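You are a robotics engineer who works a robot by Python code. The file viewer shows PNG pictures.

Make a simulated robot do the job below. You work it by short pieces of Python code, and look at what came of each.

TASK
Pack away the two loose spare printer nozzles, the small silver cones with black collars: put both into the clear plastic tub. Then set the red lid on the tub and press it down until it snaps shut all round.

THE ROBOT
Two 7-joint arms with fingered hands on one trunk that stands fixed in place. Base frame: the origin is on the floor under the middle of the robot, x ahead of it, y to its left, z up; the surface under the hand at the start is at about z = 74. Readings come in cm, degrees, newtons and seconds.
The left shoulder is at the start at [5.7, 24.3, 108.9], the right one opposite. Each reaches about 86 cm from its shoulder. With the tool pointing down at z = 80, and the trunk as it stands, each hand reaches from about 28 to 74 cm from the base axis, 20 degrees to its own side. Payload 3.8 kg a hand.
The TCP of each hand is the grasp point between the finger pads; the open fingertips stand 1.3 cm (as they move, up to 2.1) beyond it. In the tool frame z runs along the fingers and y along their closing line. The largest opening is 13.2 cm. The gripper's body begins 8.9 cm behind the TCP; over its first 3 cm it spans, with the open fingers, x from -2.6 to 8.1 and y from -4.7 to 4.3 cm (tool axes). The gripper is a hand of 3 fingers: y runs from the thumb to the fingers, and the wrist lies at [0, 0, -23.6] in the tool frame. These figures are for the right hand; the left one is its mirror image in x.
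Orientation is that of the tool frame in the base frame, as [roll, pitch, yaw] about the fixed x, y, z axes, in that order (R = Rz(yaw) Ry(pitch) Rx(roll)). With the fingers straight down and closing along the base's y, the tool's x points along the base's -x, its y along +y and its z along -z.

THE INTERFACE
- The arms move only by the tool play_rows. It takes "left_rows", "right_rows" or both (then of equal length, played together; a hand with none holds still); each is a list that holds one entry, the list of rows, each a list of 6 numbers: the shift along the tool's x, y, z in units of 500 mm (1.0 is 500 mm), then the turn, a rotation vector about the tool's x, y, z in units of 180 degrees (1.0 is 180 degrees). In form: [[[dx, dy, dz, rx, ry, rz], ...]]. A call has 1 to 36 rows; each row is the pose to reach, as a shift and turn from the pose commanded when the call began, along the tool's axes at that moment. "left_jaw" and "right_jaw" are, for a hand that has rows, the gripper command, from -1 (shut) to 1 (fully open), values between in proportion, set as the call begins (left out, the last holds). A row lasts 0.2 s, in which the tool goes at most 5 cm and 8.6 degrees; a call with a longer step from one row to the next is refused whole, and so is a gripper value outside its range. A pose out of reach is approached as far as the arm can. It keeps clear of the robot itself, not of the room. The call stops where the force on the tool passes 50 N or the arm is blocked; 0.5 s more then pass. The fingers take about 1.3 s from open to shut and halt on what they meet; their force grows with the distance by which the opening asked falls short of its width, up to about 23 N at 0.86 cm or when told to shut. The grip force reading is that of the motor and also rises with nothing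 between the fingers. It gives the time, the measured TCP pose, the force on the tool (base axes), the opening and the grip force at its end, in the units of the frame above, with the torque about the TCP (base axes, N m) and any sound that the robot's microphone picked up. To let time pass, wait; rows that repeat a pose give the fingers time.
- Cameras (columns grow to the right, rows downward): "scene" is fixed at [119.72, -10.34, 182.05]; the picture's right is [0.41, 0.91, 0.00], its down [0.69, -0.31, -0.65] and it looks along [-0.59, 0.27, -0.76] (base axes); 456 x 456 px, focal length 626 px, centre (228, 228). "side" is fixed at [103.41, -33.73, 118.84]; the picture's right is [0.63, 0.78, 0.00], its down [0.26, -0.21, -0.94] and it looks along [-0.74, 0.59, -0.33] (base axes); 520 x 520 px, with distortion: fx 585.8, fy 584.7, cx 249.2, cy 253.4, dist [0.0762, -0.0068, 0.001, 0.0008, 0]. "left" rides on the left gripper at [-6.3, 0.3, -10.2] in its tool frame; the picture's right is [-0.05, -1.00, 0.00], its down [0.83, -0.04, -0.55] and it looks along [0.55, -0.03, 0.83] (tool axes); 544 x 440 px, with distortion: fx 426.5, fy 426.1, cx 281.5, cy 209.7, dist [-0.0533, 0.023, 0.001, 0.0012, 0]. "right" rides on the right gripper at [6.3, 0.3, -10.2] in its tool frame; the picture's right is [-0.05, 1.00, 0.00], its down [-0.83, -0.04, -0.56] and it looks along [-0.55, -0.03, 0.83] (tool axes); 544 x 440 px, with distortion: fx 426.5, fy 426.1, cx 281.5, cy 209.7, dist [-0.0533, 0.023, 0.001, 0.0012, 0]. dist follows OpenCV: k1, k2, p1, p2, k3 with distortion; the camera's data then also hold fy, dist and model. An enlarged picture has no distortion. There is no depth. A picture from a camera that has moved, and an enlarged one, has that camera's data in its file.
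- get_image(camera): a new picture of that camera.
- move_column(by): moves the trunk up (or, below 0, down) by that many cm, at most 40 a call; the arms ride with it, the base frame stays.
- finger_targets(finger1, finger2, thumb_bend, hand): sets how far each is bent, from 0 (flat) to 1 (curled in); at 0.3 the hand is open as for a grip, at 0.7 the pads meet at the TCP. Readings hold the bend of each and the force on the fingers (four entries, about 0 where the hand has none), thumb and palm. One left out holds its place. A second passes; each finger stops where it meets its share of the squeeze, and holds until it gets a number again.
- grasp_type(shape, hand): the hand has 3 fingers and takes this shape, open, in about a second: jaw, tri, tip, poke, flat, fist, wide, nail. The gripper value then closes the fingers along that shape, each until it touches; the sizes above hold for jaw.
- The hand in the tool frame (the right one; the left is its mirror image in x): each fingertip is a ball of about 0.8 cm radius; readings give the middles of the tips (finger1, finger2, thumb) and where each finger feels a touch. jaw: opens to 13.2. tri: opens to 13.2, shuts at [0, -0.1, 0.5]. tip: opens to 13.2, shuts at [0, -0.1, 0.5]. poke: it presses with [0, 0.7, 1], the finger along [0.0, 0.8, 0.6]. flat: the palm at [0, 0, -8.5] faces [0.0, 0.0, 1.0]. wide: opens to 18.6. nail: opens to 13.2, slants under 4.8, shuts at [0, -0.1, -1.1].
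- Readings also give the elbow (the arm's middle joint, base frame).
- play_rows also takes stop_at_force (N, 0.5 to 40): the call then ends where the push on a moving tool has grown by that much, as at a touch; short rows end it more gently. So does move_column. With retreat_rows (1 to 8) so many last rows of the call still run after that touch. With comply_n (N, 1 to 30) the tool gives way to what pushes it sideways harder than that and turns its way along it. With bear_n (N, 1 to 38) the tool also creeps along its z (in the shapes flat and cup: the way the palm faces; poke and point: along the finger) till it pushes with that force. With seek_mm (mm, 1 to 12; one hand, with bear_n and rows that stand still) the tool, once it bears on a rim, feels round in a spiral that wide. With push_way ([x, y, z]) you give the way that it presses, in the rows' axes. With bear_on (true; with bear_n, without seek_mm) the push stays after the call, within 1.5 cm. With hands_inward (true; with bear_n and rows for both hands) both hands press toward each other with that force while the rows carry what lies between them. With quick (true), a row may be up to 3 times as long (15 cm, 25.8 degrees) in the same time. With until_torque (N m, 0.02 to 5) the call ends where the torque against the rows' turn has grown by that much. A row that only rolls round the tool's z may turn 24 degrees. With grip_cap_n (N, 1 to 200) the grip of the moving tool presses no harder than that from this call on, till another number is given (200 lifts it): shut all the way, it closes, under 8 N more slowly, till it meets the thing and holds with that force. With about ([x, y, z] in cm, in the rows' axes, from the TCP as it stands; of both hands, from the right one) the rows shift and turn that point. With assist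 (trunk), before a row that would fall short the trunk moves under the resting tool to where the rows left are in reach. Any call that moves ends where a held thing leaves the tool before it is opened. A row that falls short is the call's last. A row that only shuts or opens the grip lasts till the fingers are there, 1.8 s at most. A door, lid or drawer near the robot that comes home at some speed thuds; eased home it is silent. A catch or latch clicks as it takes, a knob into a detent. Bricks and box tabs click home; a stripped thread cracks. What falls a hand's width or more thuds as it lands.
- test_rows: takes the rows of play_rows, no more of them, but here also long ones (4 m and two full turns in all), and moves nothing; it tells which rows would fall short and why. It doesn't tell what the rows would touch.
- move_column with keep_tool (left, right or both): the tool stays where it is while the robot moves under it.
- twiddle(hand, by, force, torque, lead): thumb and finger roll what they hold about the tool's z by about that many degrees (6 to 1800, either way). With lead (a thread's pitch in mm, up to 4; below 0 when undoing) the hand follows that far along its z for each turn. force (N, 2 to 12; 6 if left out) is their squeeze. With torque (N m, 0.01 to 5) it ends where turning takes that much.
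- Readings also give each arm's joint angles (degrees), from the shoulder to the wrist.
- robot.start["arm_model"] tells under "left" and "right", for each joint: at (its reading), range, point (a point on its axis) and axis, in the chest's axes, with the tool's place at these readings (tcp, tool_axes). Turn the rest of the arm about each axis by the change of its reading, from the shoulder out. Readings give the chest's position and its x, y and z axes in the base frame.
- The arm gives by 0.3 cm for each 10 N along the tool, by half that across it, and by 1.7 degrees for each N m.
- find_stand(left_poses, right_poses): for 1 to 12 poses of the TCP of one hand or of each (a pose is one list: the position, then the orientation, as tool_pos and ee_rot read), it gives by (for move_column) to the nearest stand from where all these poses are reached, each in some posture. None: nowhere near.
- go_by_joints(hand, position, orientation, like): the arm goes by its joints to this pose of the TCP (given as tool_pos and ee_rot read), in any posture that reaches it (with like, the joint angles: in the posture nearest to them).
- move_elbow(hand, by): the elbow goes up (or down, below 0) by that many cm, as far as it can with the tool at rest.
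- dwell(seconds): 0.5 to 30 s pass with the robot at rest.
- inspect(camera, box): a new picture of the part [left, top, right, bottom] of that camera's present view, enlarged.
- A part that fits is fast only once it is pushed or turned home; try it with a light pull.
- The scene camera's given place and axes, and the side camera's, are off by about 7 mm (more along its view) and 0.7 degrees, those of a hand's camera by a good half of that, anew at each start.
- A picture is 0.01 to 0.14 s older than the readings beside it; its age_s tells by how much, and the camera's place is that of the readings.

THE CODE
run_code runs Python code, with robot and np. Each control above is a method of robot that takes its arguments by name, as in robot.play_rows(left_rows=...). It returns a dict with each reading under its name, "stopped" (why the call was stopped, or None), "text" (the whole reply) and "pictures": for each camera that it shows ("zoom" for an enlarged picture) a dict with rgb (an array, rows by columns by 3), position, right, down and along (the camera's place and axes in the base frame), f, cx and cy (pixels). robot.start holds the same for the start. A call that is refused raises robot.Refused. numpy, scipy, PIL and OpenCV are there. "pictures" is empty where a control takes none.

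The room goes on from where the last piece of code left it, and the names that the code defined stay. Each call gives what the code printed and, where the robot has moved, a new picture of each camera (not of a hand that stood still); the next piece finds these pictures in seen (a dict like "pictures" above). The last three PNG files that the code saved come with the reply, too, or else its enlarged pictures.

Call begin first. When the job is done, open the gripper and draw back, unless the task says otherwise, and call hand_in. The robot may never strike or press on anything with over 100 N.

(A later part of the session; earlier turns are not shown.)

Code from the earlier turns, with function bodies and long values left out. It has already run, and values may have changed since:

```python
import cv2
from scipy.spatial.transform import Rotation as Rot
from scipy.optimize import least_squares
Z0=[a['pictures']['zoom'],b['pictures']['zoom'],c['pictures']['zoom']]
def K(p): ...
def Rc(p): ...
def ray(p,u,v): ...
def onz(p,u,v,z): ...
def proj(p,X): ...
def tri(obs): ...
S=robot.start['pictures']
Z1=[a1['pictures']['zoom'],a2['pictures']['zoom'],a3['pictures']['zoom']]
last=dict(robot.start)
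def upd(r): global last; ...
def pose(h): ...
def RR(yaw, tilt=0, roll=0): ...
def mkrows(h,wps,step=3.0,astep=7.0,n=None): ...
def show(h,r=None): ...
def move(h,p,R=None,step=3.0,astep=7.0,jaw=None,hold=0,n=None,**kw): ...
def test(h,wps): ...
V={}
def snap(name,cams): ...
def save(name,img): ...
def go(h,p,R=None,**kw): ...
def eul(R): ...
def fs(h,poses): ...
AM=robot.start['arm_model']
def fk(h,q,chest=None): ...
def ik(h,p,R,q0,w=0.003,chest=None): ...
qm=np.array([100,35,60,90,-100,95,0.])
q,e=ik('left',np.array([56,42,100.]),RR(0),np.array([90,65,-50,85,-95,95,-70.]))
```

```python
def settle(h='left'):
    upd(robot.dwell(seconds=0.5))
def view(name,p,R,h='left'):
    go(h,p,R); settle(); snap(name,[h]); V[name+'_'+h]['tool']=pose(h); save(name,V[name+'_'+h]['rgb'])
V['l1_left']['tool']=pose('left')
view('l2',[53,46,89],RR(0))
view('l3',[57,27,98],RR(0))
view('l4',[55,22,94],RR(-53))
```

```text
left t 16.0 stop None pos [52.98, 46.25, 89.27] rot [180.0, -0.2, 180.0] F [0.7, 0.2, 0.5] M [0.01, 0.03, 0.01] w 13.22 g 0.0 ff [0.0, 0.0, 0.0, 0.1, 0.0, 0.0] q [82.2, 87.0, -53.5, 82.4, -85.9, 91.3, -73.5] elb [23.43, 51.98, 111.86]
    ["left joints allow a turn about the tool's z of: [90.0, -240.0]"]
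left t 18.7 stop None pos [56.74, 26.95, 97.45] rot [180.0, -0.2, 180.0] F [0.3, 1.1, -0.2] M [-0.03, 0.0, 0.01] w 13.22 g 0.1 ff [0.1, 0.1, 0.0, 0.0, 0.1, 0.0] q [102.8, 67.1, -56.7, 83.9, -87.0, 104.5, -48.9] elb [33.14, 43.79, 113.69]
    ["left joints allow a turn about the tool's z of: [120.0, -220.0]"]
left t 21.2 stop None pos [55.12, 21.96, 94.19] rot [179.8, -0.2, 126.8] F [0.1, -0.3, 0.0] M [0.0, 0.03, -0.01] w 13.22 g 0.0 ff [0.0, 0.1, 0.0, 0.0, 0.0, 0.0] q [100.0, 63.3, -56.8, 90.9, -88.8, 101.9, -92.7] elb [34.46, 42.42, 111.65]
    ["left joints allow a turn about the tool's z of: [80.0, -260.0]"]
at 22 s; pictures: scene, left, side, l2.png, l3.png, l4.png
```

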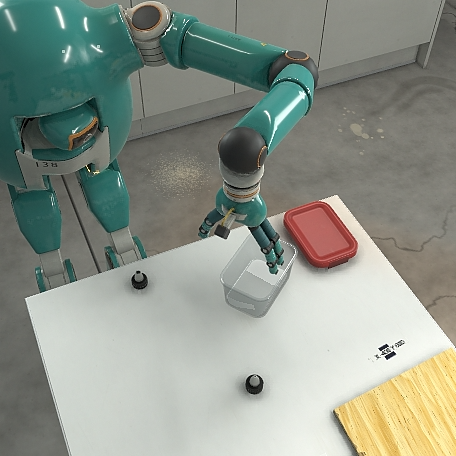

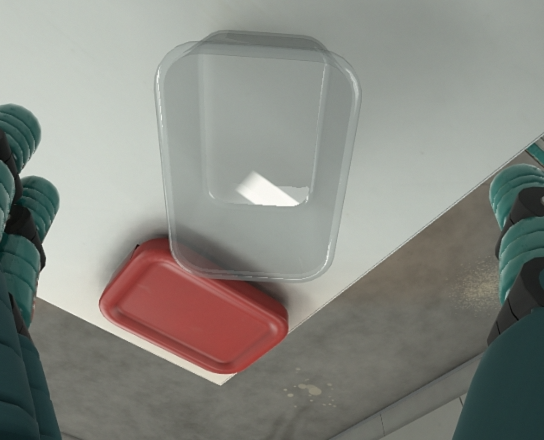

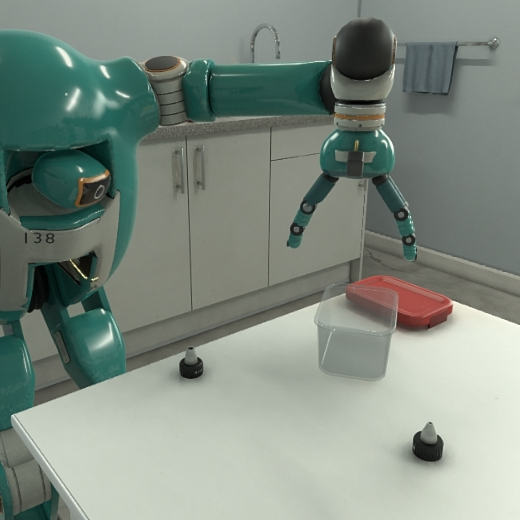

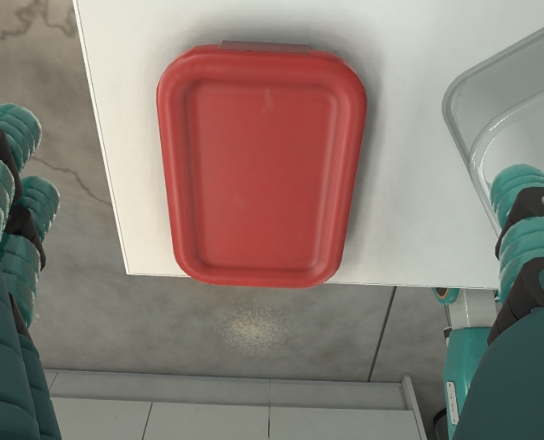

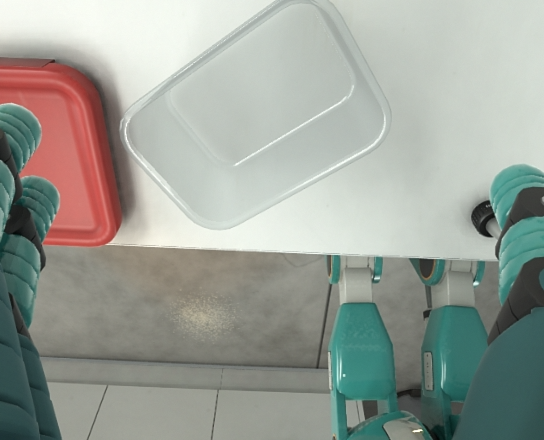

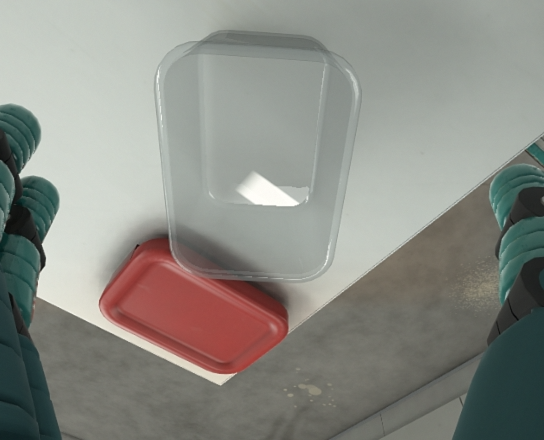

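```python
def zoom(name,cam,box):
    z=robot.inspect(camera=cam,box=box)['pictures']['zoom']; 
    if cam in('left','right'): z['tool']=pose(cam)
    V[name]=z; save(name,z['rgb']); return z
zoom('z4tub','left',[95,20,425,290])
show('left')
view('l5',[50,31,94],RR(37))
view('l6',[47.5,33,94],RR(115))
zoom('z6tub','left',[95,0,425,290])
```

```text
left t 21.7 stop None pos [55.13, 21.96, 94.18] rot [179.8, -0.2, 127.0] F [0.9, -0.4, -0.1] M [0.01, 0.0, 0.0] w 13.22 g 0.0 ff [0.0, 0.0, 0.0, 0.0, 0.1, 0.1] q [100.0, 63.3, -56.8, 90.9, -88.8, 101.9, -92.6] elb [34.46, 42.42, 111.65]
left t 24.8 stop None pos [50.14, 31.03, 94.05] rot [-179.7, -0.1, -143.1] F [-0.4, 0.6, 0.3] M [-0.01, 0.06, 0.01] w 13.22 g 0.0 ff [0.0, 0.0, 0.1, 0.0, 0.0, 0.1] q [92.6, 81.2, -54.2, 102.6, -83.2, 97.5, -8.5] elb [26.82, 49.31, 113.22]
    ["left joints allow a turn about the tool's z of: [160.0, -180.0]"]
left t 28.2 stop None pos [47.52, 33.1, 93.92] rot [-179.7, 0.1, -64.4] F [-0.1, 0.5, -0.4] M [-0.02, 0.0, -0.02] w 13.22 g 0.2 ff [0.0, 0.1, 0.0, 0.0, 0.0, 0.1] q [91.4, 88.0, -55.8, 108.1, -80.9, 94.5, 69.3] elb [23.88, 51.45, 114.76]
    ["left joints allow a turn about the tool's z of: [240.0, -100.0]"]
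at 29 s; pictures: scene, left, side, l5.png, l6.png, z6tub.png
```

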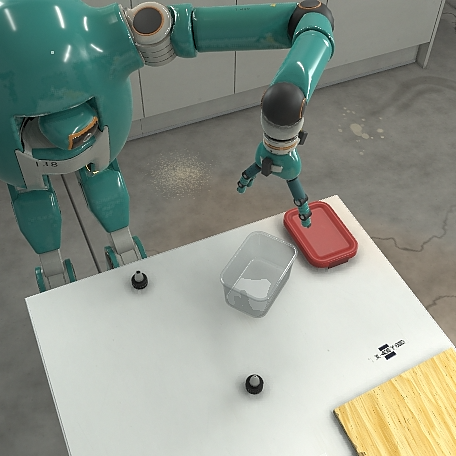

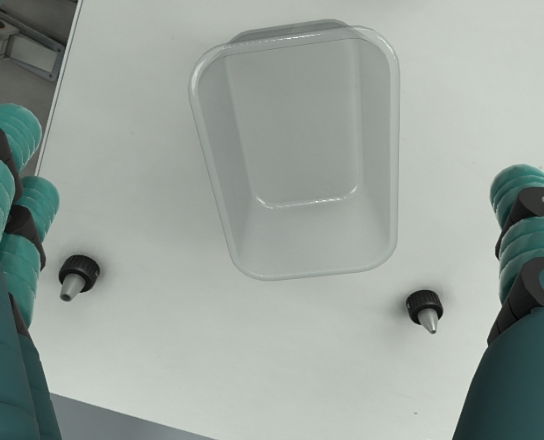

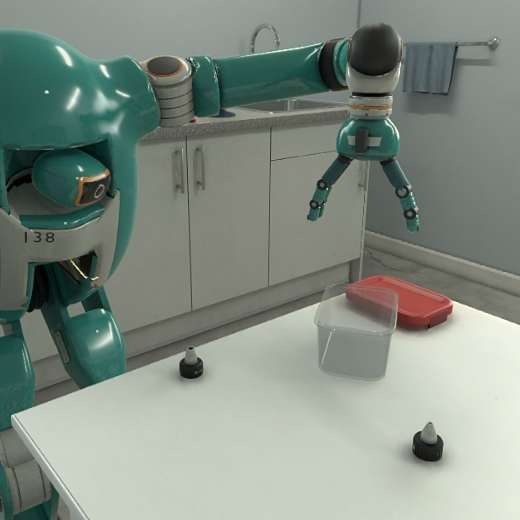

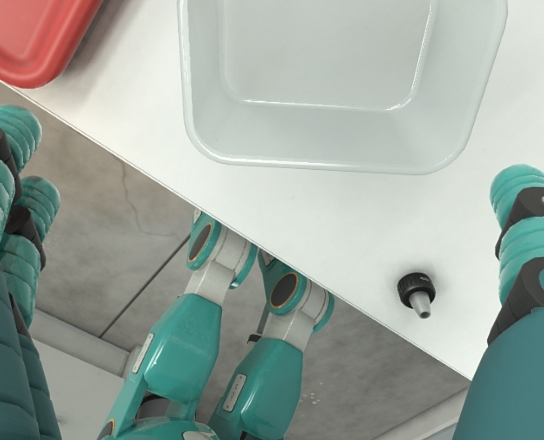

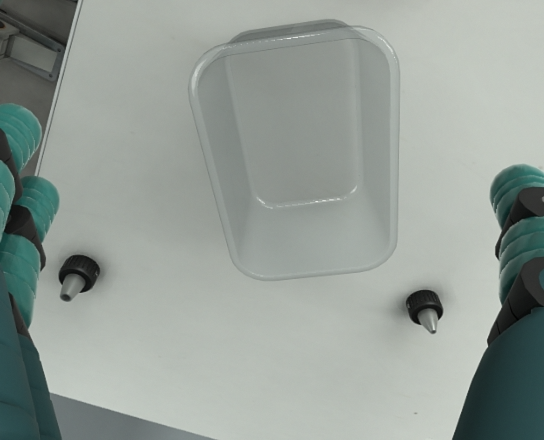

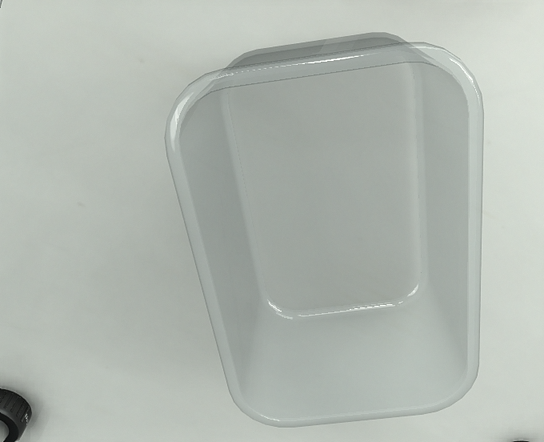

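```python
def sd_rr(P,cx,cy,yaw,L,W,r):
    c,s=np.cos(np.radians(yaw)),np.sin(np.radians(yaw))
    d=np.atleast_2d(P)[:,:2]-[cx,cy]; u=d@[c,s]; v=d@[-s,c]
    q=np.c_[abs(u)-(L/2-r),abs(v)-(W/2-r)]
    return np.linalg.norm(np.maximum(q,0),axis=1)+np.minimum(q.max(1),0)-r
def rr_pts(cx,cy,z,yaw,L,W,r,ds=0.3):
    P=[];N=[]
    cs=[(L/2-r,W/2-r),(-L/2+r,W/2-r),(-L/2+r,-W/2+r),(L/2-r,-W/2+r)]
    for k in range(4):
        for a_ in np.linspace(k*90,k*90+90,max(3,int(r*1.57/ds)),endpoint=False):
            n=np.array([np.cos(np.radians(a_)),np.sin(np.radians(a_))]);P.append(np.array(cs[k])+r*n);N.append(n)
        n=np.array([np.cos(np.radians(k*90+90)),np.sin(np.radians(k*90+90))])
        p0=np.array(cs[k])+r*n;p1=np.array(cs[(k+1)%4])+r*n
        for s in np.linspace(0,1,int(np.linalg.norm(p1-p0)/ds),endpoint=False):
            P.append(p0+(p1-p0)*s);N.append(n)
    c,s=np.cos(np.radians(yaw)),np.sin(np.radians(yaw));M=np.array([[c,-s],[s,c]])
    P=np.array(P)@M.T+[cx,cy];N=np.array(N)@M.T
    return np.c_[P,np.full(len(P),z)],np.c_[N,np.zeros(len(N))]
man={'l6_left':[(189,88),(193,112),(229,255),(245,275),(265,280),(320,276),(365,270),(388,260),(397,240),(398,150),(399,70),(392,45),(370,27),(225,43),(200,58)],
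'l4_left':[(154,85),(169,245),(180,267),(205,278),(300,281),(322,272),(332,255),(361,95),(352,67),(325,51),(195,41),(168,53)],
'l3_left':[(120,128),(128,150),(192,220),(215,229),(240,222),(378,147),(391,118),(385,95),(335,8),(270,5),(130,106)],
'l5_left':[(178,10),(185,125),(200,153),(225,165),(415,175),(450,164),(468,140),(506,20)]}
def res(x):
    out=[]
    for k,pts in man.items():
        P=np.array([onz(V[k],u,v,x[2]) for u,v in pts]); out+=list(sd_rr(P,x[0],x[1],*x[3:]))
    return np.array(out)
s=least_squares(res,[51.5,28,82,-53,15,10,2]); print(s.x,s.fun); tub=s.x
def overlay(p,Ps,scale=2,box=None):
    im=cv2.resize(p['rgb'],None,fx=scale,fy=scale,interpolation=cv2.INTER_CUBIC)
    for P,col in Ps:
        for u,v in proj(p,P):
            cv2.circle(im,(int(round((u+.5)*scale-.5)),int(round((v+.5)*scale-.5))),1,col,-1)
    if box: im=im[box[1]*scale:box[3]*scale,box[0]*scale:box[2]*scale]
    return im
P,N=rr_pts(*tub)
save('o1',np.hstack([overlay(V[k],[(P,(255,0,0))],2,[100,0,420,300]) for k in ['l4_left','l6_left']]))
save('o2',np.hstack([overlay(V[k],[(P,(255,0,0))],2,b_) for k,b_ in [('l3_left',[100,0,420,300]),('v2b_right',[224,0,544,300])]]))
print('A',tri([(V['l5_left'],425,315),(V['l6_left'],66,297)]),proj(V['l6_left'],[[40.88,6.08,78.35],[72.35,17.83,78.26]]),proj(V['l5_left'],[[40.88,6.08,78.35]]))
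```

```text
[ 51.66  28.5   81.57 -54.    16.41  11.36   2.57] [ 0.21  0.26  0.32  0.21  0.01  0.03 -0.1  -0.12 -0.28 -0.33 -0.33 -0.26
 -0.06  0.04  0.12  0.3   0.31  0.31  0.21 -0.07 -0.27 -0.31 -0.24 -0.13
  0.03  0.11  0.19  0.04 -0.09 -0.04 -0.14 -0.21 -0.09 -0.11  0.02 -0.08
  0.11  0.11  0.01 -0.    0.07  0.12  0.05  0.06  0.03 -0.01]
A (array([40.28,  5.34, 76.97]), [0.02, 0.02]) [[ 68.11 305.78]
 [440.72 340.04]] [[429.22 319.21]]
at 29 s; pictures: o1.png, o2.png
```

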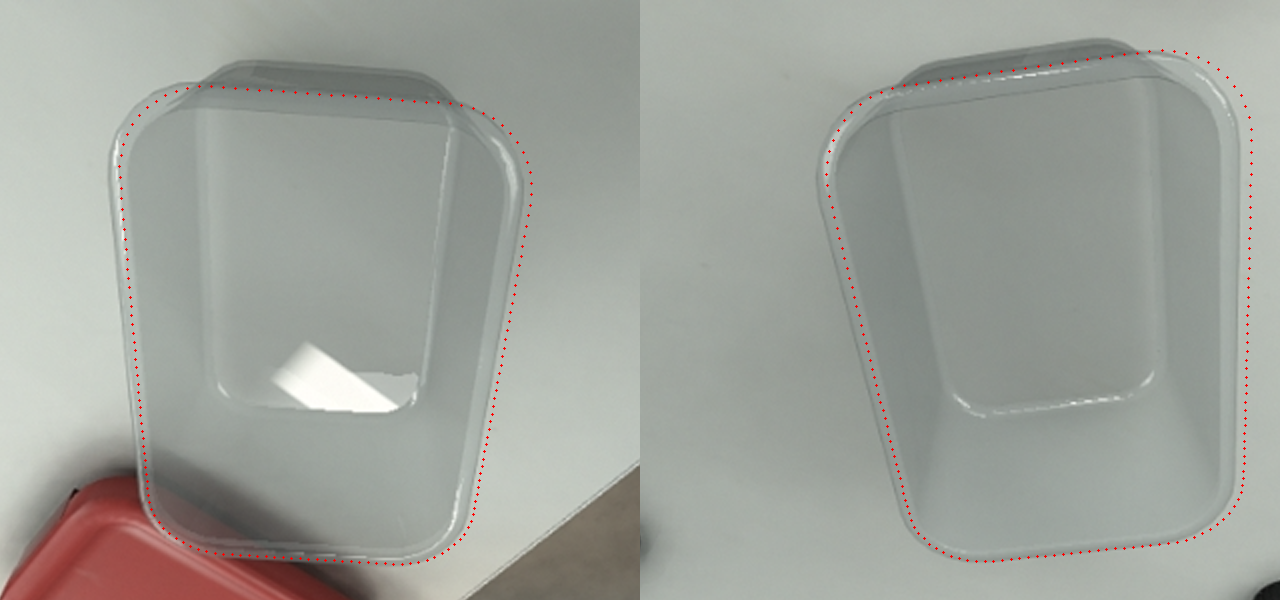

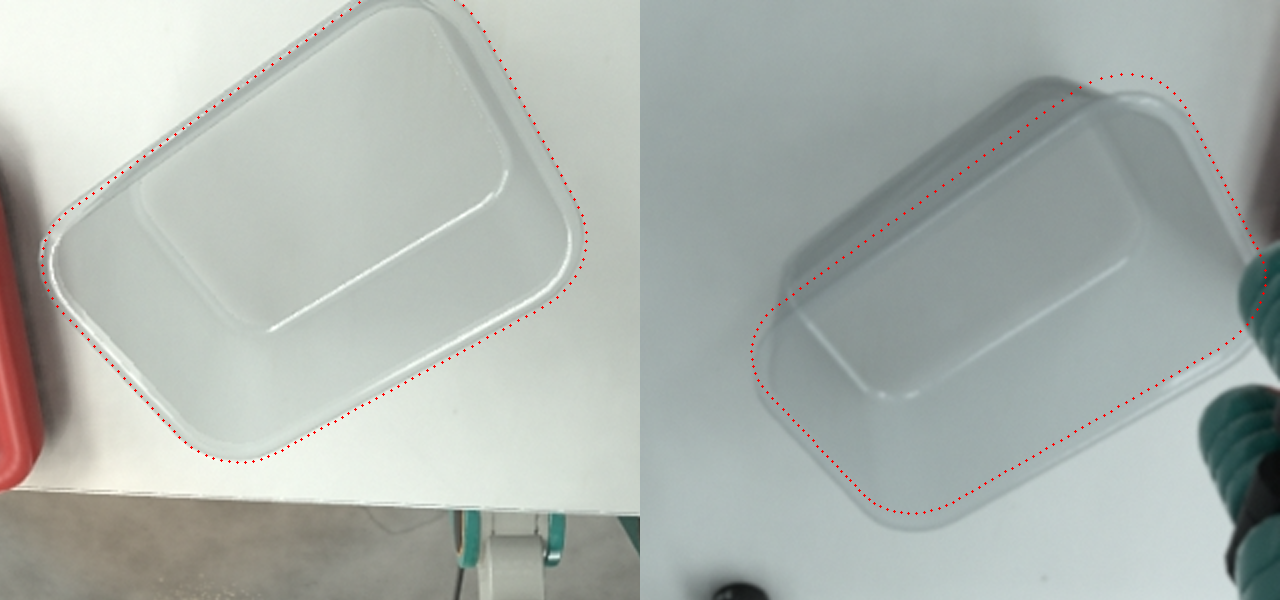

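```python
def crops(items,half=20,scale=8,cols=4):
    ims=[]
    for k,u,v in items:
        im=cv2.copyMakeBorder(V[k]['rgb'],half,half,half,half,cv2.BORDER_CONSTANT)
        u=int(round(u));v=int(round(v))
        c=cv2.resize(im[v:v+2*half+1,u:u+2*half+1],None,fx=scale,fy=scale,interpolation=cv2.INTER_CUBIC)
        m=half*scale+scale//2
        for d in range(-half,half+1,5):
            cv2.line(c,(m+d*scale,0),(m+d*scale,6),(255,255,0),1);cv2.line(c,(0,m+d*scale),(6,m+d*scale),(255,255,0),1)
        cv2.drawMarker(c,(m,m),(255,0,0),cv2.MARKER_CROSS,9,1)
        cv2.putText(c,f'{k} {u},{v}',(8,c.shape[0]-8),0,0.5,(0,0,255),1);ims.append(c)
    while len(ims)%cols: ims.append(np.zeros_like(ims[0]))
    return np.vstack([np.hstack(ims[i:i+cols]) for i in range(0,len(ims),cols)])
for k in S: V['s_'+k]=S[k]
save('c1',crops([('l5_left',425,315),('l6_left',66,297),('l6_left',433,332),('l1_left',121,227),('l2_left',127,274),('l4_left',221,385),('v3_right',218,103),('v3_right',372,392),('v4_right',382,180),('v4_right',172,387),('v1_right',316,26),('v1_right',433,349)],half=18))
```

```text
at 29 s; pictures: c1.png
```

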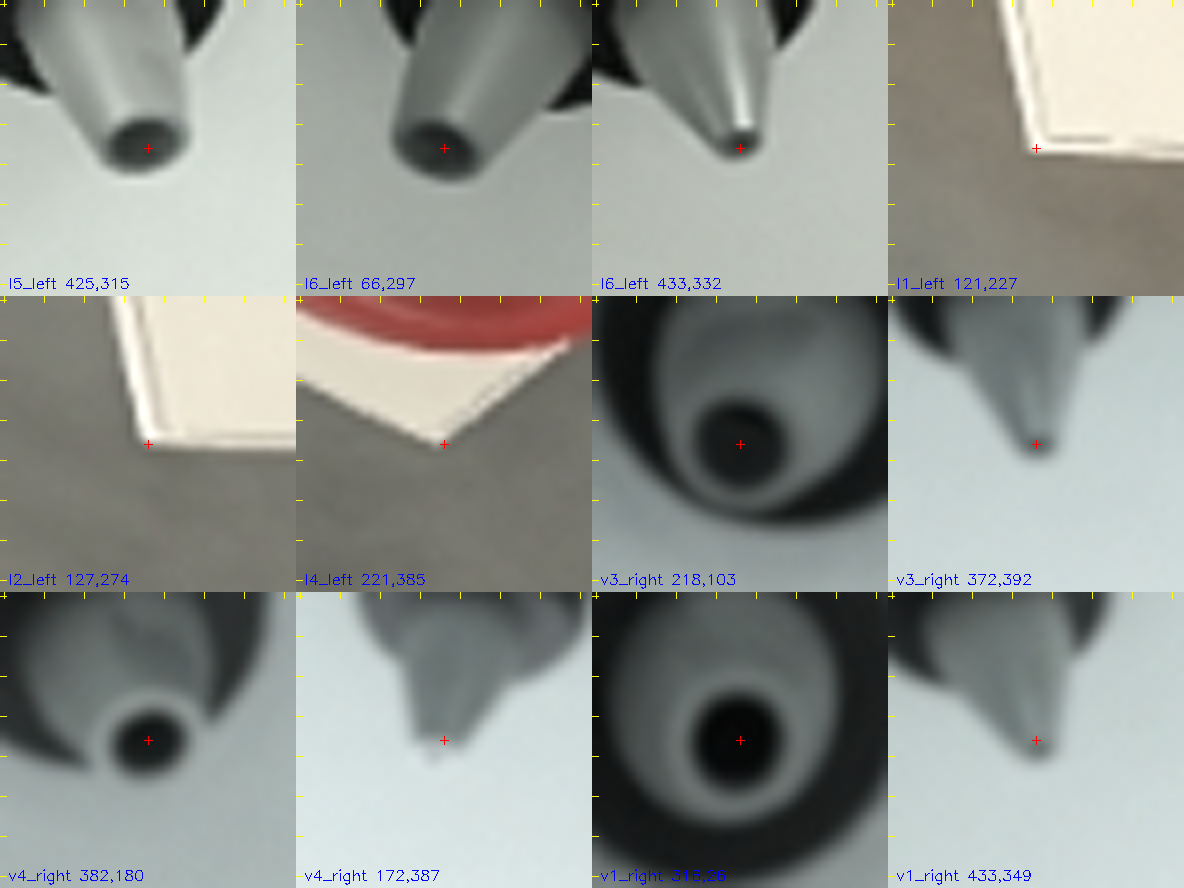

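```python
view('l7',[43,12,92],RR(70))
view('l8',[46,6,88],RR(0))
for k in ['l7_left','l8_left']: print(proj(V[k],[[40.88,6.08,78.35]]))
zoom('z8A','left',[200,60,340,200])
```

```text
left t 30.9 stop None pos [42.66, 11.84, 92.13] rot [-180.0, -0.1, -110.5] F [0.4, 0.4, -0.1] M [0.0, -0.03, 0.0] w 13.22 g 0.1 ff [0.0, 0.1, 0.1, 0.1, 0.0, 0.0] q [102.7, 60.0, -60.6, 118.2, -84.1, 97.5, 61.3] elb [35.71, 40.77, 111.79]
    ["left joints allow a turn about the tool's z of: [230.0, -110.0]"]
left t 34.0 stop None pos [46.08, 6.02, 88.0] rot [179.7, -0.1, -179.9] F [-0.3, -0.5, 0.3] M [-0.01, 0.0, -0.01] w 13.22 g 0.0 ff [0.0, 0.1, 0.0, 0.0, 0.0, 0.0] q [101.9, 47.1, -64.4, 106.2, -91.6, 96.5, -9.1] elb [38.56, 34.69, 108.44]
    ["left joints allow a turn about the tool's z of: [160.0, -180.0]"]
[[281.95 159.15]]
[[273.09 179.94]]
at 35 s; pictures: scene, left, side, l7.png, l8.png, z8A.png
```

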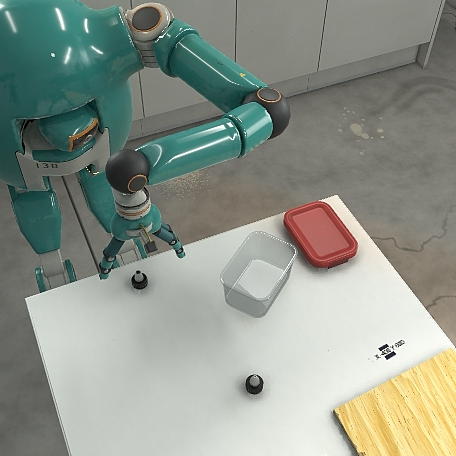

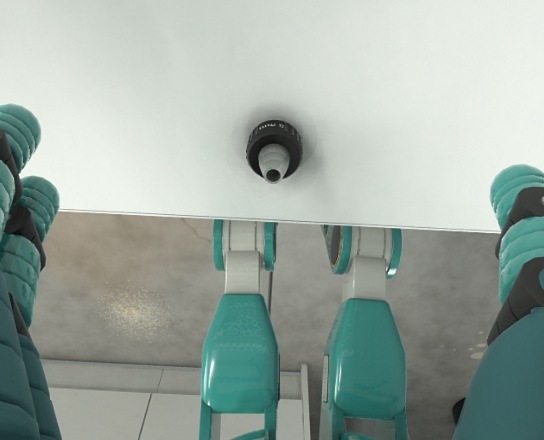

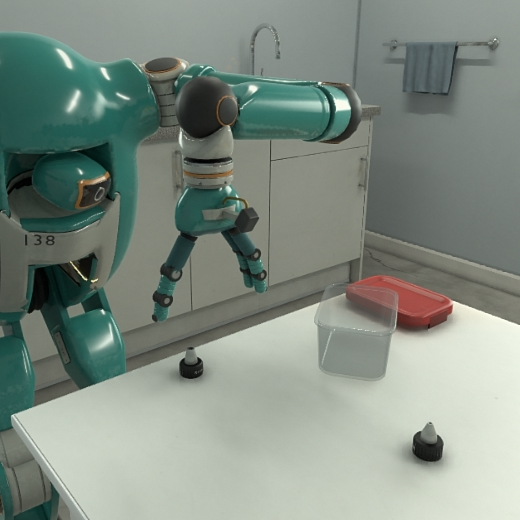

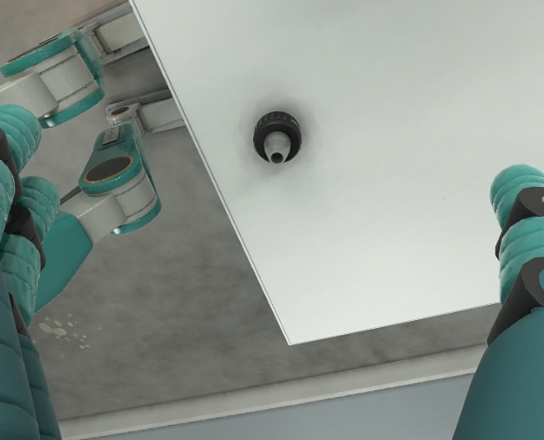

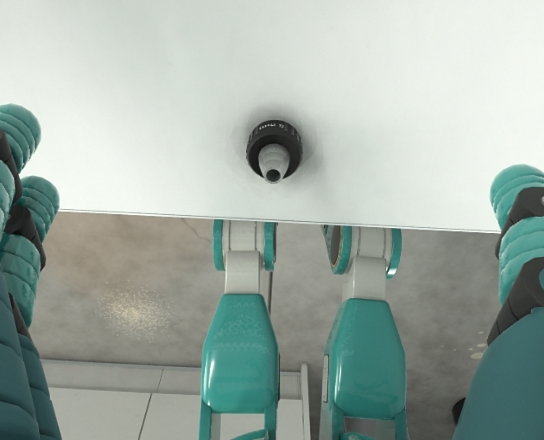

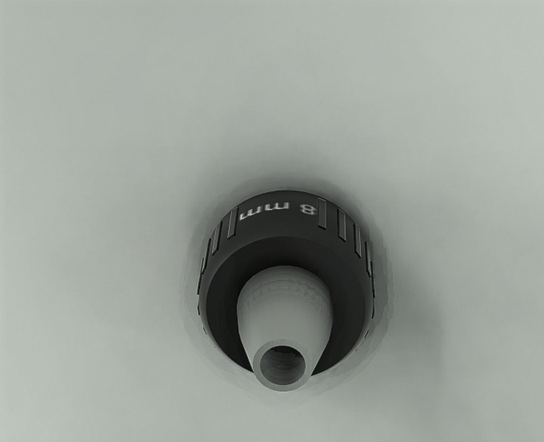

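```python
V['Z0_0'],V['Z0_1'],V['Z0_2']=Z0; V['Z1_0'],V['Z1_1'],V['Z1_2']=Z1
camof={'Z0_0':'scene','Z0_1':'side','Z0_2':'side','Z1_0':'scene','Z1_1':'side','Z1_2':'side','z8A':'left','z4tub':'left','z6tub':'left','z2tub':'right','z2A':'right','z2B':'right'}
def camname(k): return camof.get(k,k.split('_')[-1])
CAL={c_:np.zeros(6) for c_ in ['left','right','scene','side']}
def corr(p,x):
    R=Rc(p);q=dict(p);q['position']=np.array(p['position'])+R@x[:3]
    U,_,Vt=np.linalg.svd(R);R2=(U@Vt)@Rot.from_rotvec(np.radians(x[3:])).as_matrix()
    q['right'],q['down'],q['along']=R2.T;return q
def C(k,cal=None): return corr(V[k],(cal or CAL)[camname(k)])
obs={'A':[('l5_left',424.3,314.5),('l6_left',65.3,297.2),('l7_left',277.3,157.3),('z8A',282.5,365),('v3_right',218,103),('v4_right',382.1,180.2),('v1_right',315.6,26),('z2A',151,60),('Z1_0',218,182),('Z1_1',263,183)],
'B':[('l6_left',432.8,331.2),('v3_right',372.1,392.2),('v4_right',171.5,387),('v1_right',433,349.6),('z2B',264,324.5),('s_scene',254.5,376),('Z0_2',263,164)],
'TC':[('l1_left',120.3,227.6),('l2_left',126.3,274),('l4_left',220.5,385.2),('Z0_0',355,53)],
'TD':[('l7_left',288.5,345),('s_scene',25,298),('s_side',11,416)]}
man['z2tub']=[(58,285),(70,315),(150,402),(190,416),(215,411),(470,268),(425,70),(385,47),(72,247),(450,125)]
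man['Z0_0']=[(135,150),(160,152),(230,181),(247,205),(243,225),(172,330),(150,339),(135,337),(55,299),(41,280),(47,257),(115,165)]
pn=list(obs)
X0=dict(A=[40.9,6.1,78.3],B=[72.3,17.8,78.3],TC=[36,55,74],TD=[35,-16,74])
def unpack(x):
    cal={c_:x[6*i:6*i+6] for i,c_ in enumerate(CAL)}
    return cal,{n:x[24+3*i:27+3*i] for i,n in enumerate(pn)},x[24+3*len(pn):]
def res(x):
    cal,X,t=unpack(x);out=[];cc={}
    def G(k):
        if k not in cc: cc[k]=C(k,cal)
        return cc[k]
    for n,ol in obs.items():
        for k,u,v in ol:
            p=G(k); sc=p['f']/500 if k[0] in 'zZ' else 1
            out+=list((proj(p,X[n])[0]-[u,v])/sc/1.0)
    for k,pts in man.items():
        P=np.array([onz(G(k),u,v,t[2]) for u,v in pts]); out+=list(sd_rr(P,t[0],t[1],*t[3:])/0.15)
    for c_ in cal:
        sp,sr=(0.3,0.35) if c_ in('left','right') else (0.7,0.6)
        out+=list(cal[c_][:3]/sp)+list(cal[c_][3:]/sr)
    out.append((X['TC'][2]-X['TD'][2])/0.05)
    return np.array(out)
x0=np.r_[np.zeros(24),np.concatenate([X0[n] for n in pn]),tub]
s=least_squares(res,x0,loss='soft_l1'); cal,X,tub=unpack(s.x); CAL=cal
print(CAL,X,tub); print(s.fun.round(1))
cov=np.linalg.inv(s.jac.T@s.jac);print(np.sqrt(np.diag(cov)))
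P,N=rr_pts(*tub)
save('o1',np.hstack([overlay(C(k),[(P,(255,0,0))],2,[100,0,420,300]) for k in ['l4_left','l6_left']]))
save('o2',np.hstack([overlay(C(k),[(P,(255,0,0))],2,b_) for k,b_ in [('l3_left',[100,0,420,300]),('v2b_right',[224,0,544,300])]]))
save('o3',overlay(C('Z0_1'),[(P,(255,0,0))],2))
```

```text
{'left': array([ 0.24,  0.14, -0.2 , -0.15,  0.  , -0.37]), 'right': array([-0.05, -0.22,  0.21,  0.31,  0.08, -0.79]), 'scene': array([ 0.65, -0.51, -0.12,  0.39,  0.08, -0.65]), 'side': array([ 0.03,  0.1 , -0.31, -0.37, -0.07, -0.06])} {'A': array([40.72,  5.85, 77.91]), 'B': array([71.99, 17.98, 77.79]), 'TC': array([34.56, 57.84, 73.83]), 'TD': array([ 34.62, -17.32,  73.83])} [ 51.69  28.42  81.95 -53.74  16.38  11.29   2.61]
[-0.5  0.7  0.4  1.2 -0.1 -0.5 -0.  -0.3 -0.6  0.3  1.2 -0.4  0.1 -0.4
  0.3  0.4 -0.2  0.1 -0.2  0.4  0.2  0.5 -0.7  0.3  0.4  0.8  0.1 -0.6
 -0.3 -1.   0.9  0.5  0.2 -0.1 -0.4 -0.4  0.1  1.3 -0.3 -2.1 -0.3 -0.1
  0.1 -0.2 -0.2 -0.1 -0.  -0.2  0.   0.2  0.6  0.2 -0.6 -0.3 -1.   0.1
 -0.2 -0.6 -0.6 -0.1  0.5  0.3  0.1  0.6  0.7  1.6  1.9  0.3 -0.2 -0.5
 -0.3 -0.2 -0.3 -0.1 -0.  -0.5 -1.1 -0.6 -0.3 -0.4  0.4  0.1  0.6 -0.2
  0.  -0.1 -0.7 -0.8  0.1  0.7  0.2  0.7  0.6  0.3 -0.7 -0.4 -0.   0.1
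 -0.   0.1  0.1  0.3 -0.1 -0.5  0.2  0.2  1.  -1.2  0.4 -0.3  0.5  0.6
  0.4 -0.3 -0.  -0.5  0.8  0.5 -0.7 -0.4  0.  -1.1 -0.2 -0.7  0.7  0.9
  0.2 -2.3  0.9 -0.7 -0.2  0.7  0.1 -1.1  0.   0.1 -0.4 -0.6 -0.1 -0.1
  0. ]
[0.1  0.17 0.23 0.22 0.18 0.22 0.14 0.21 0.23 0.26 0.22 0.18 0.7  0.72
 0.45 0.32 0.31 0.24 0.54 0.56 0.42 0.43 0.37 0.29 0.05 0.04 0.28 0.12
 0.09 0.3  0.17 0.12 0.34 0.13 0.18 0.34 0.04 0.04 0.28 0.38 0.11 0.09
 0.15]
at 35 s; pictures: o1.png, o2.png, o3.png
```

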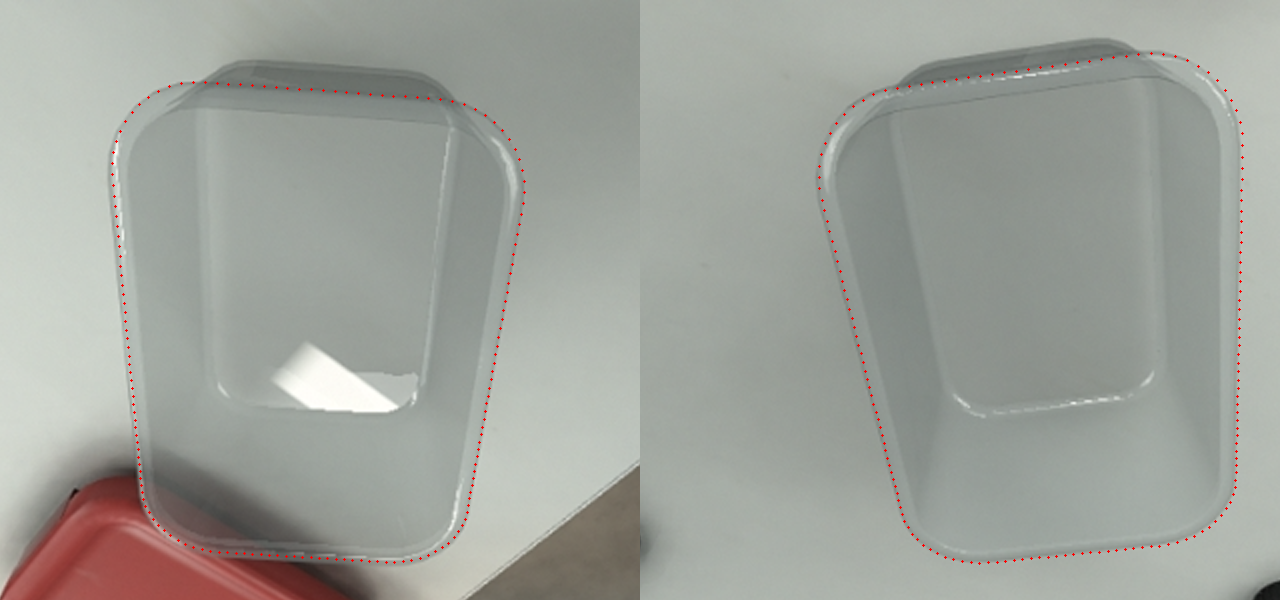

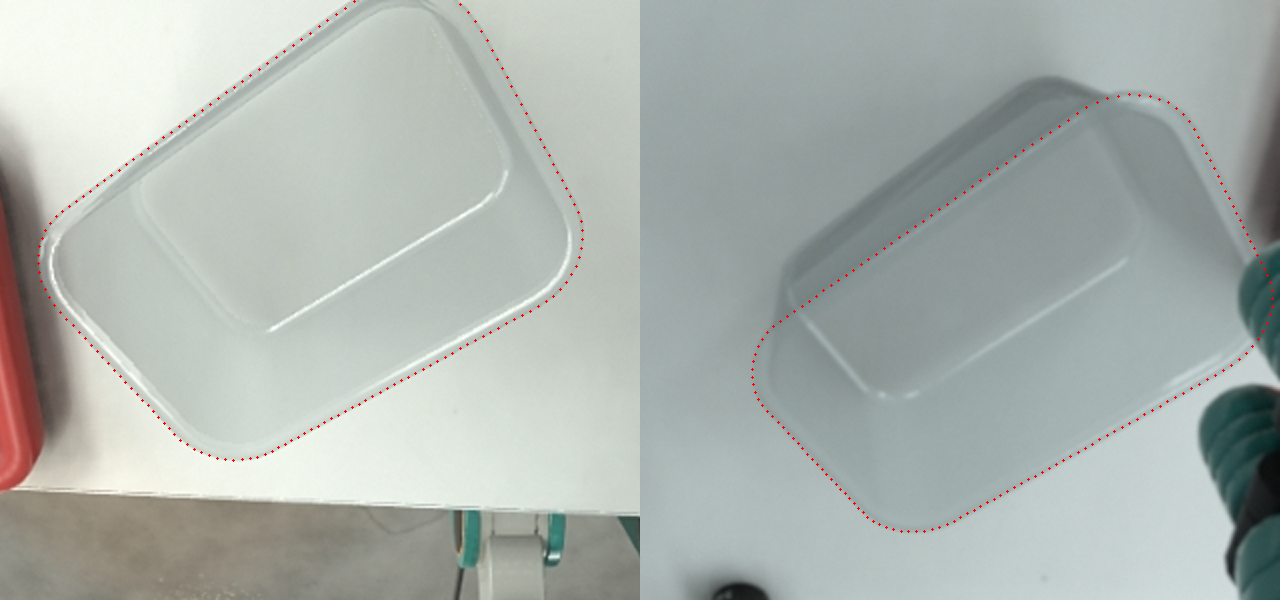

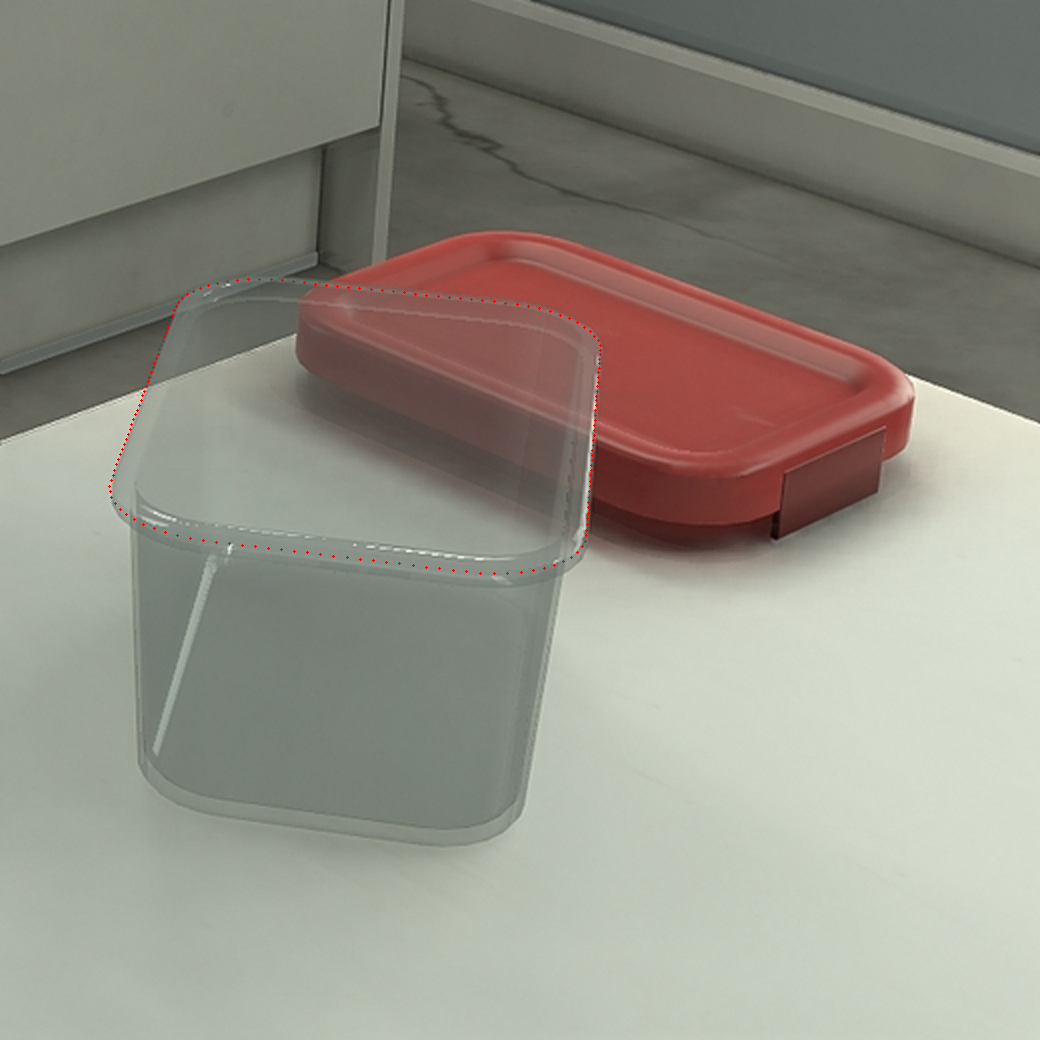

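```python
go('left',[48,6,80],RR(0),jaw=-0.25,hold=5); print(last['left_fingertips'],last['left_bend'])
zoom('zs1','side',[150,250,310,410])
go('left',[48,6,77],RR(0))
move('left',[48,6,74.8],RR(0),step=0.15,stop_at_force=2.5); print(last['left_fingertips'])
settle();show('left');print(last['left_fingertips'])
p,R=pose('left');print(R.apply(last['left_fingertips'])+p)
zoom('zs2','side',[150,290,310,450])
```

```text
left t 36.6 stop None pos [47.99, 5.85, 80.0] rot [-179.7, -0.1, -179.8] F [0.4, 0.5, 0.6] M [-0.02, -0.03, -0.01] w 4.33 g 0.0 ff [0.0, 0.1, 0.0, 0.0, 0.0, 0.0] q [95.3, 44.2, -68.9, 100.4, -100.0, 89.3, -13.7] elb [38.01, 34.33, 104.31]
    ["left joints allow a turn about the tool's z of: [160.0, -190.0]"]
[[-1.16, 2.78, 0.5], [1.18, 2.85, 0.51], [0.04, -3.1, 0.34]] [0.58, 0.58, 0.56]
left t 37.7 stop None pos [48.08, 6.14, 76.83] rot [179.8, 0.1, 179.8] F [-0.9, 0.8, -0.1] M [-0.02, -0.01, -0.01] w 4.96 g 0.1 ff [0.0, 0.0, 0.1, 0.0, 0.0, 0.0] q [92.9, 43.4, -70.8, 99.4, -103.0, 87.1, -14.6] elb [37.6, 34.16, 102.68]
    ["left joints allow a turn about the tool's z of: [160.0, -200.0]"]
left t 40.6 stop stopped in row 12 (left hand): the force on the tool changed by as much as was asked; the commanded pose now lies on the row's line, as far along as the tool got pos [48.08, 6.13, 75.52] rot [179.8, 0.1, 179.8] F [0.0, -0.8, 0.3] M [0.0, 0.01, 0.01] w 4.95 g 0.1 ff [0.1, 0.3, 0.0, 0.0, 0.0, 0.0] q [91.8, 42.6, -71.7, 98.4, -104.4, 85.9, -15.0] elb [37.52, 33.84, 101.91]
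    ["left joints allow a turn about the tool's z of: [160.0, -200.0]", "stopped in row 12 (left hand): the force on the tool changed by as much as was asked; the commanded pose now lies on the row's line, as far along as the tool got"]
[[-1.22, 3.24, 0.5], [1.14, 3.36, 0.49], [-0.07, -3.3, 0.44]]
left t 41.1 stop None pos [48.08, 6.14, 75.52] rot [179.8, 0.1, 179.8] F [0.7, 0.1, -0.1] M [0.05, -0.03, -0.01] w 4.95 g 0.2 ff [0.0, 0.2, 0.1, 0.0, 0.0, 0.0] q [91.8, 42.6, -71.6, 98.4, -104.4, 85.9, -15.0] elb [37.52, 33.84, 101.91]
[[-1.22, 3.24, 0.5], [1.14, 3.36, 0.49], [-0.07, -3.3, 0.44]]
[[49.31  9.38 75.03]
 [46.95  9.51 75.04]
 [48.14  2.84 75.07]]
at 41 s; pictures: scene, left, side, zs1.png, zs2.png
```

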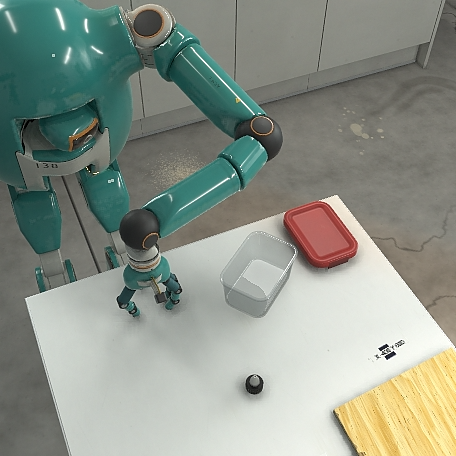

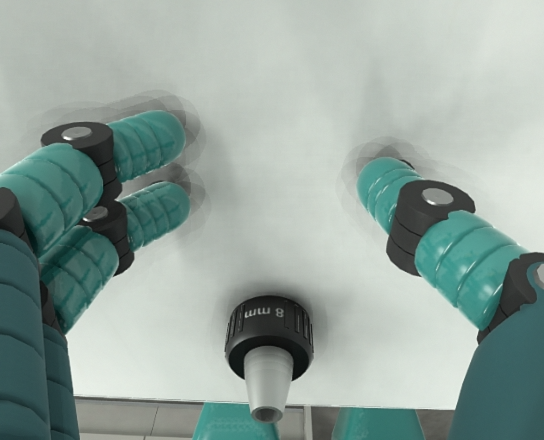

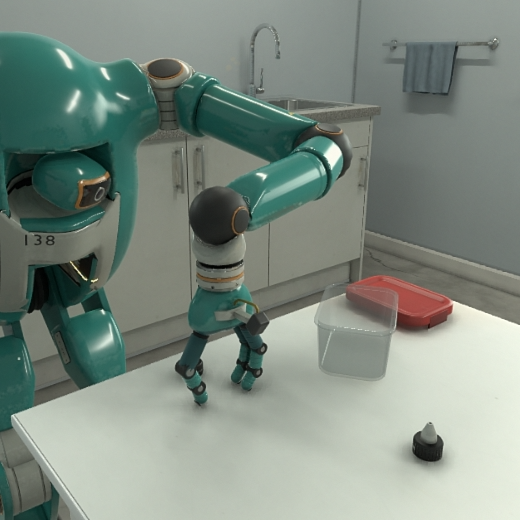

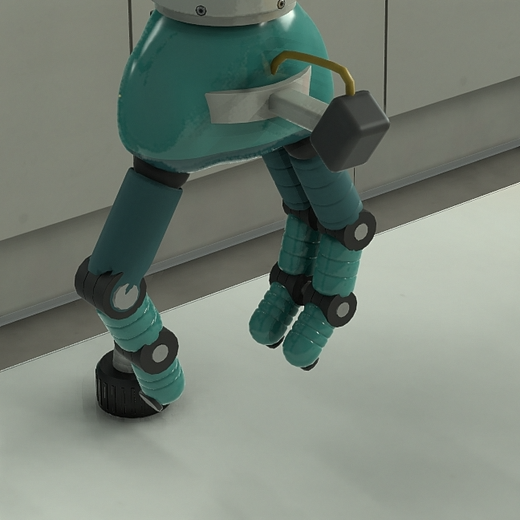

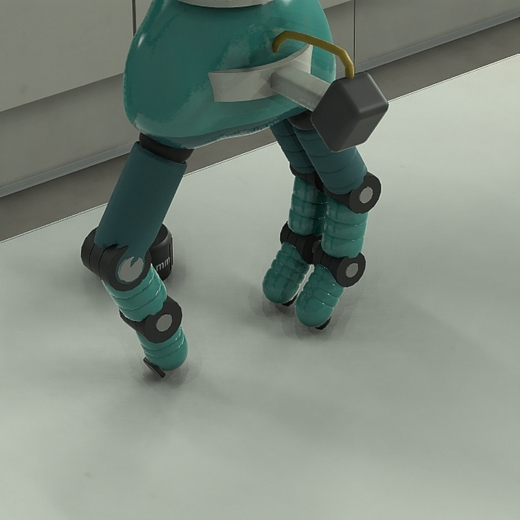

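```python
camof.update(zs1='side',zs2='side')
def onplane(p,u,v,P0,n):
    o,r=ray(p,u,v); return o+r*((np.array(P0)-o)@n)/(r@n)
p,R=pose('left')
for nm,u,v,x in [('thumb k',131,270,49.1),('thumb d',166,322,49.0),('f k',365,195,50.3),('f d',351,268,50.2),('thumb tip',166,350,48.1),('f tip',315,306,49.3)]:
    print(nm,R.inv().apply(onplane(C('zs2'),u,v,[x,0,0],np.array([1.,0,0]))-p))
snap('l9',['left']);V['l9_left']['tool']=pose('left')
print(proj(C('l9_left'),X['A']), onz(C('l9_left'),266.5,414,X['A'][2]))
def fine(h,p,R,tol=0.08,it=3):
    for i in range(it):
        q,Q=pose(h)
        if np.linalg.norm(q-p)<tol and (Q.inv()*R).magnitude()<np.radians(0.3): break
        rows=mkrows(h,[(p,R)],n=1); upd(robot.play_rows(**{h+'_rows':[rows*3]}))
    show(h)
go('left',[48,6,82],RR(0))
go('left',[40.72,5.85,82],RR(0)); fine('left',np.array([40.72,5.85,81.5]),RR(0))
move('left',[40.72,5.85,75.85],RR(0),step=0.5,stop_at_force=4,hold=2)
```

```text
thumb k [-1.05 -5.68 -4.51]
thumb d [-0.94 -4.1  -1.5 ]
f k [-2.21  5.06 -4.53]
f d [-2.11  4.4  -1.27]
thumb tip [-0.03 -3.56  0.49]
f tip [-1.21  3.19  0.52]
[[266.43 412.55]] [40.63  5.85 77.91]
left t 42.1 stop None pos [47.97, 5.86, 81.92] rot [-179.7, -0.2, -179.7] F [-0.4, 0.3, -0.1] M [0.03, 0.0, -0.04] w 4.95 g 0.1 ff [0.2, 0.1, 0.0, 0.0, 0.0, 0.0] q [96.8, 45.0, -67.5, 101.7, -98.1, 91.3, -12.9] elb [38.36, 34.0, 105.29]
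    ["left joints allow a turn about the tool's z of: [160.0, -190.0]"]
left t 43.3 stop None pos [40.74, 6.08, 81.99] rot [180.0, 0.4, 179.7] F [-0.5, -0.4, -0.9] M [-0.02, -0.01, 0.01] w 4.95 g 0.1 ff [0.0, 0.0, 0.0, 0.0, 0.0, 0.1] q [94.8, 47.1, -67.8, 117.7, -99.4, 92.8, 0.0] elb [37.49, 35.66, 104.66]
    ["left joints allow a turn about the tool's z of: [170.0, -170.0]"]
left t 45.4 stop None pos [40.74, 5.7, 81.5] rot [179.9, 0.4, 179.8] F [1.2, 0.2, 0.1] M [0.02, 0.03, 0.01] w 4.95 g 0.0 ff [0.1, 0.0, 0.0, 0.1, 0.1, 0.0] q [94.4, 46.7, -68.1, 117.2, -99.9, 92.5, -0.2] elb [37.49, 35.63, 104.24]
    ["left joints allow a turn about the tool's z of: [170.0, -180.0]"]
left t 48.4 stop None pos [40.8, 6.17, 76.03] rot [179.8, 0.0, -179.7] F [0.8, 0.3, 0.0] M [-0.01, -0.01, -0.01] w 4.95 g 0.1 ff [0.0, 0.0, 0.0, 0.0, 0.1, 0.1] q [89.5, 45.1, -72.0, 114.3, -106.3, 88.5, -1.7] elb [37.09, 35.48, 101.63]
    ["left joints allow a turn about the tool's z of: [170.0, -180.0]"]
at 48 s; pictures: scene, left, side
```

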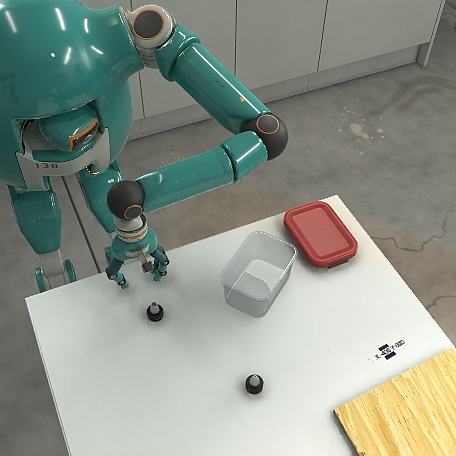

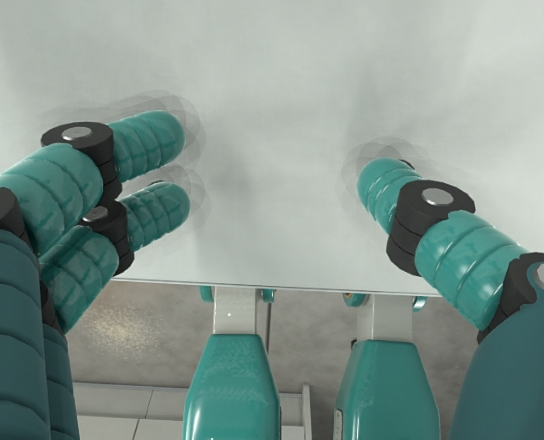

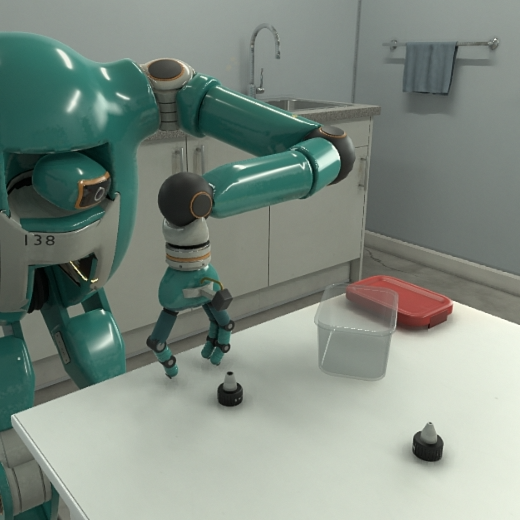

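```python
go('left',[40.72,5.85,84],RR(0))
snap('m1',['scene','side'])
print(onz(C('m1_scene'),154,303,77.9),onz(C('m1_side'),230,373,77.9))
view('l10',[52,6,87],RR(0))
snap('m2',['scene','side'])
save('d1',np.hstack([cv2.absdiff(V['m2_scene']['rgb'],S['scene']['rgb']),cv2.absdiff(V['m2_side']['rgb'],S['side']['rgb'])[64:]]))
```

```text
left t 49.5 stop None pos [40.61, 5.9, 84.01] rot [-179.9, -0.1, 179.7] F [0.7, 0.5, -0.1] M [-0.02, 0.0, -0.01] w 4.95 g 0.1 ff [0.1, 0.0, 0.1, 0.0, 0.0, 0.0] q [96.1, 47.6, -65.5, 117.6, -96.3, 94.4, -0.4] elb [37.92, 35.86, 105.67]
    ["left joints allow a turn about the tool's z of: [170.0, -170.0]"]
[49.34  6.32 77.9 ] [49.48  6.32 77.9 ]
left t 50.8 stop None pos [52.02, 5.96, 86.73] rot [179.9, -0.4, -179.7] F [-0.1, -0.4, -0.7] M [-0.03, 0.01, 0.0] w 4.95 g 0.0 ff [0.0, 0.0, 0.1, 0.0, 0.1, 0.0] q [101.8, 43.3, -64.4, 91.7, -94.5, 95.9, -20.1] elb [38.97, 32.9, 107.58]
    ["left joints allow a turn about the tool's z of: [150.0, -190.0]"]
at 51 s; pictures: scene, left, side, l10.png, d1.png
```

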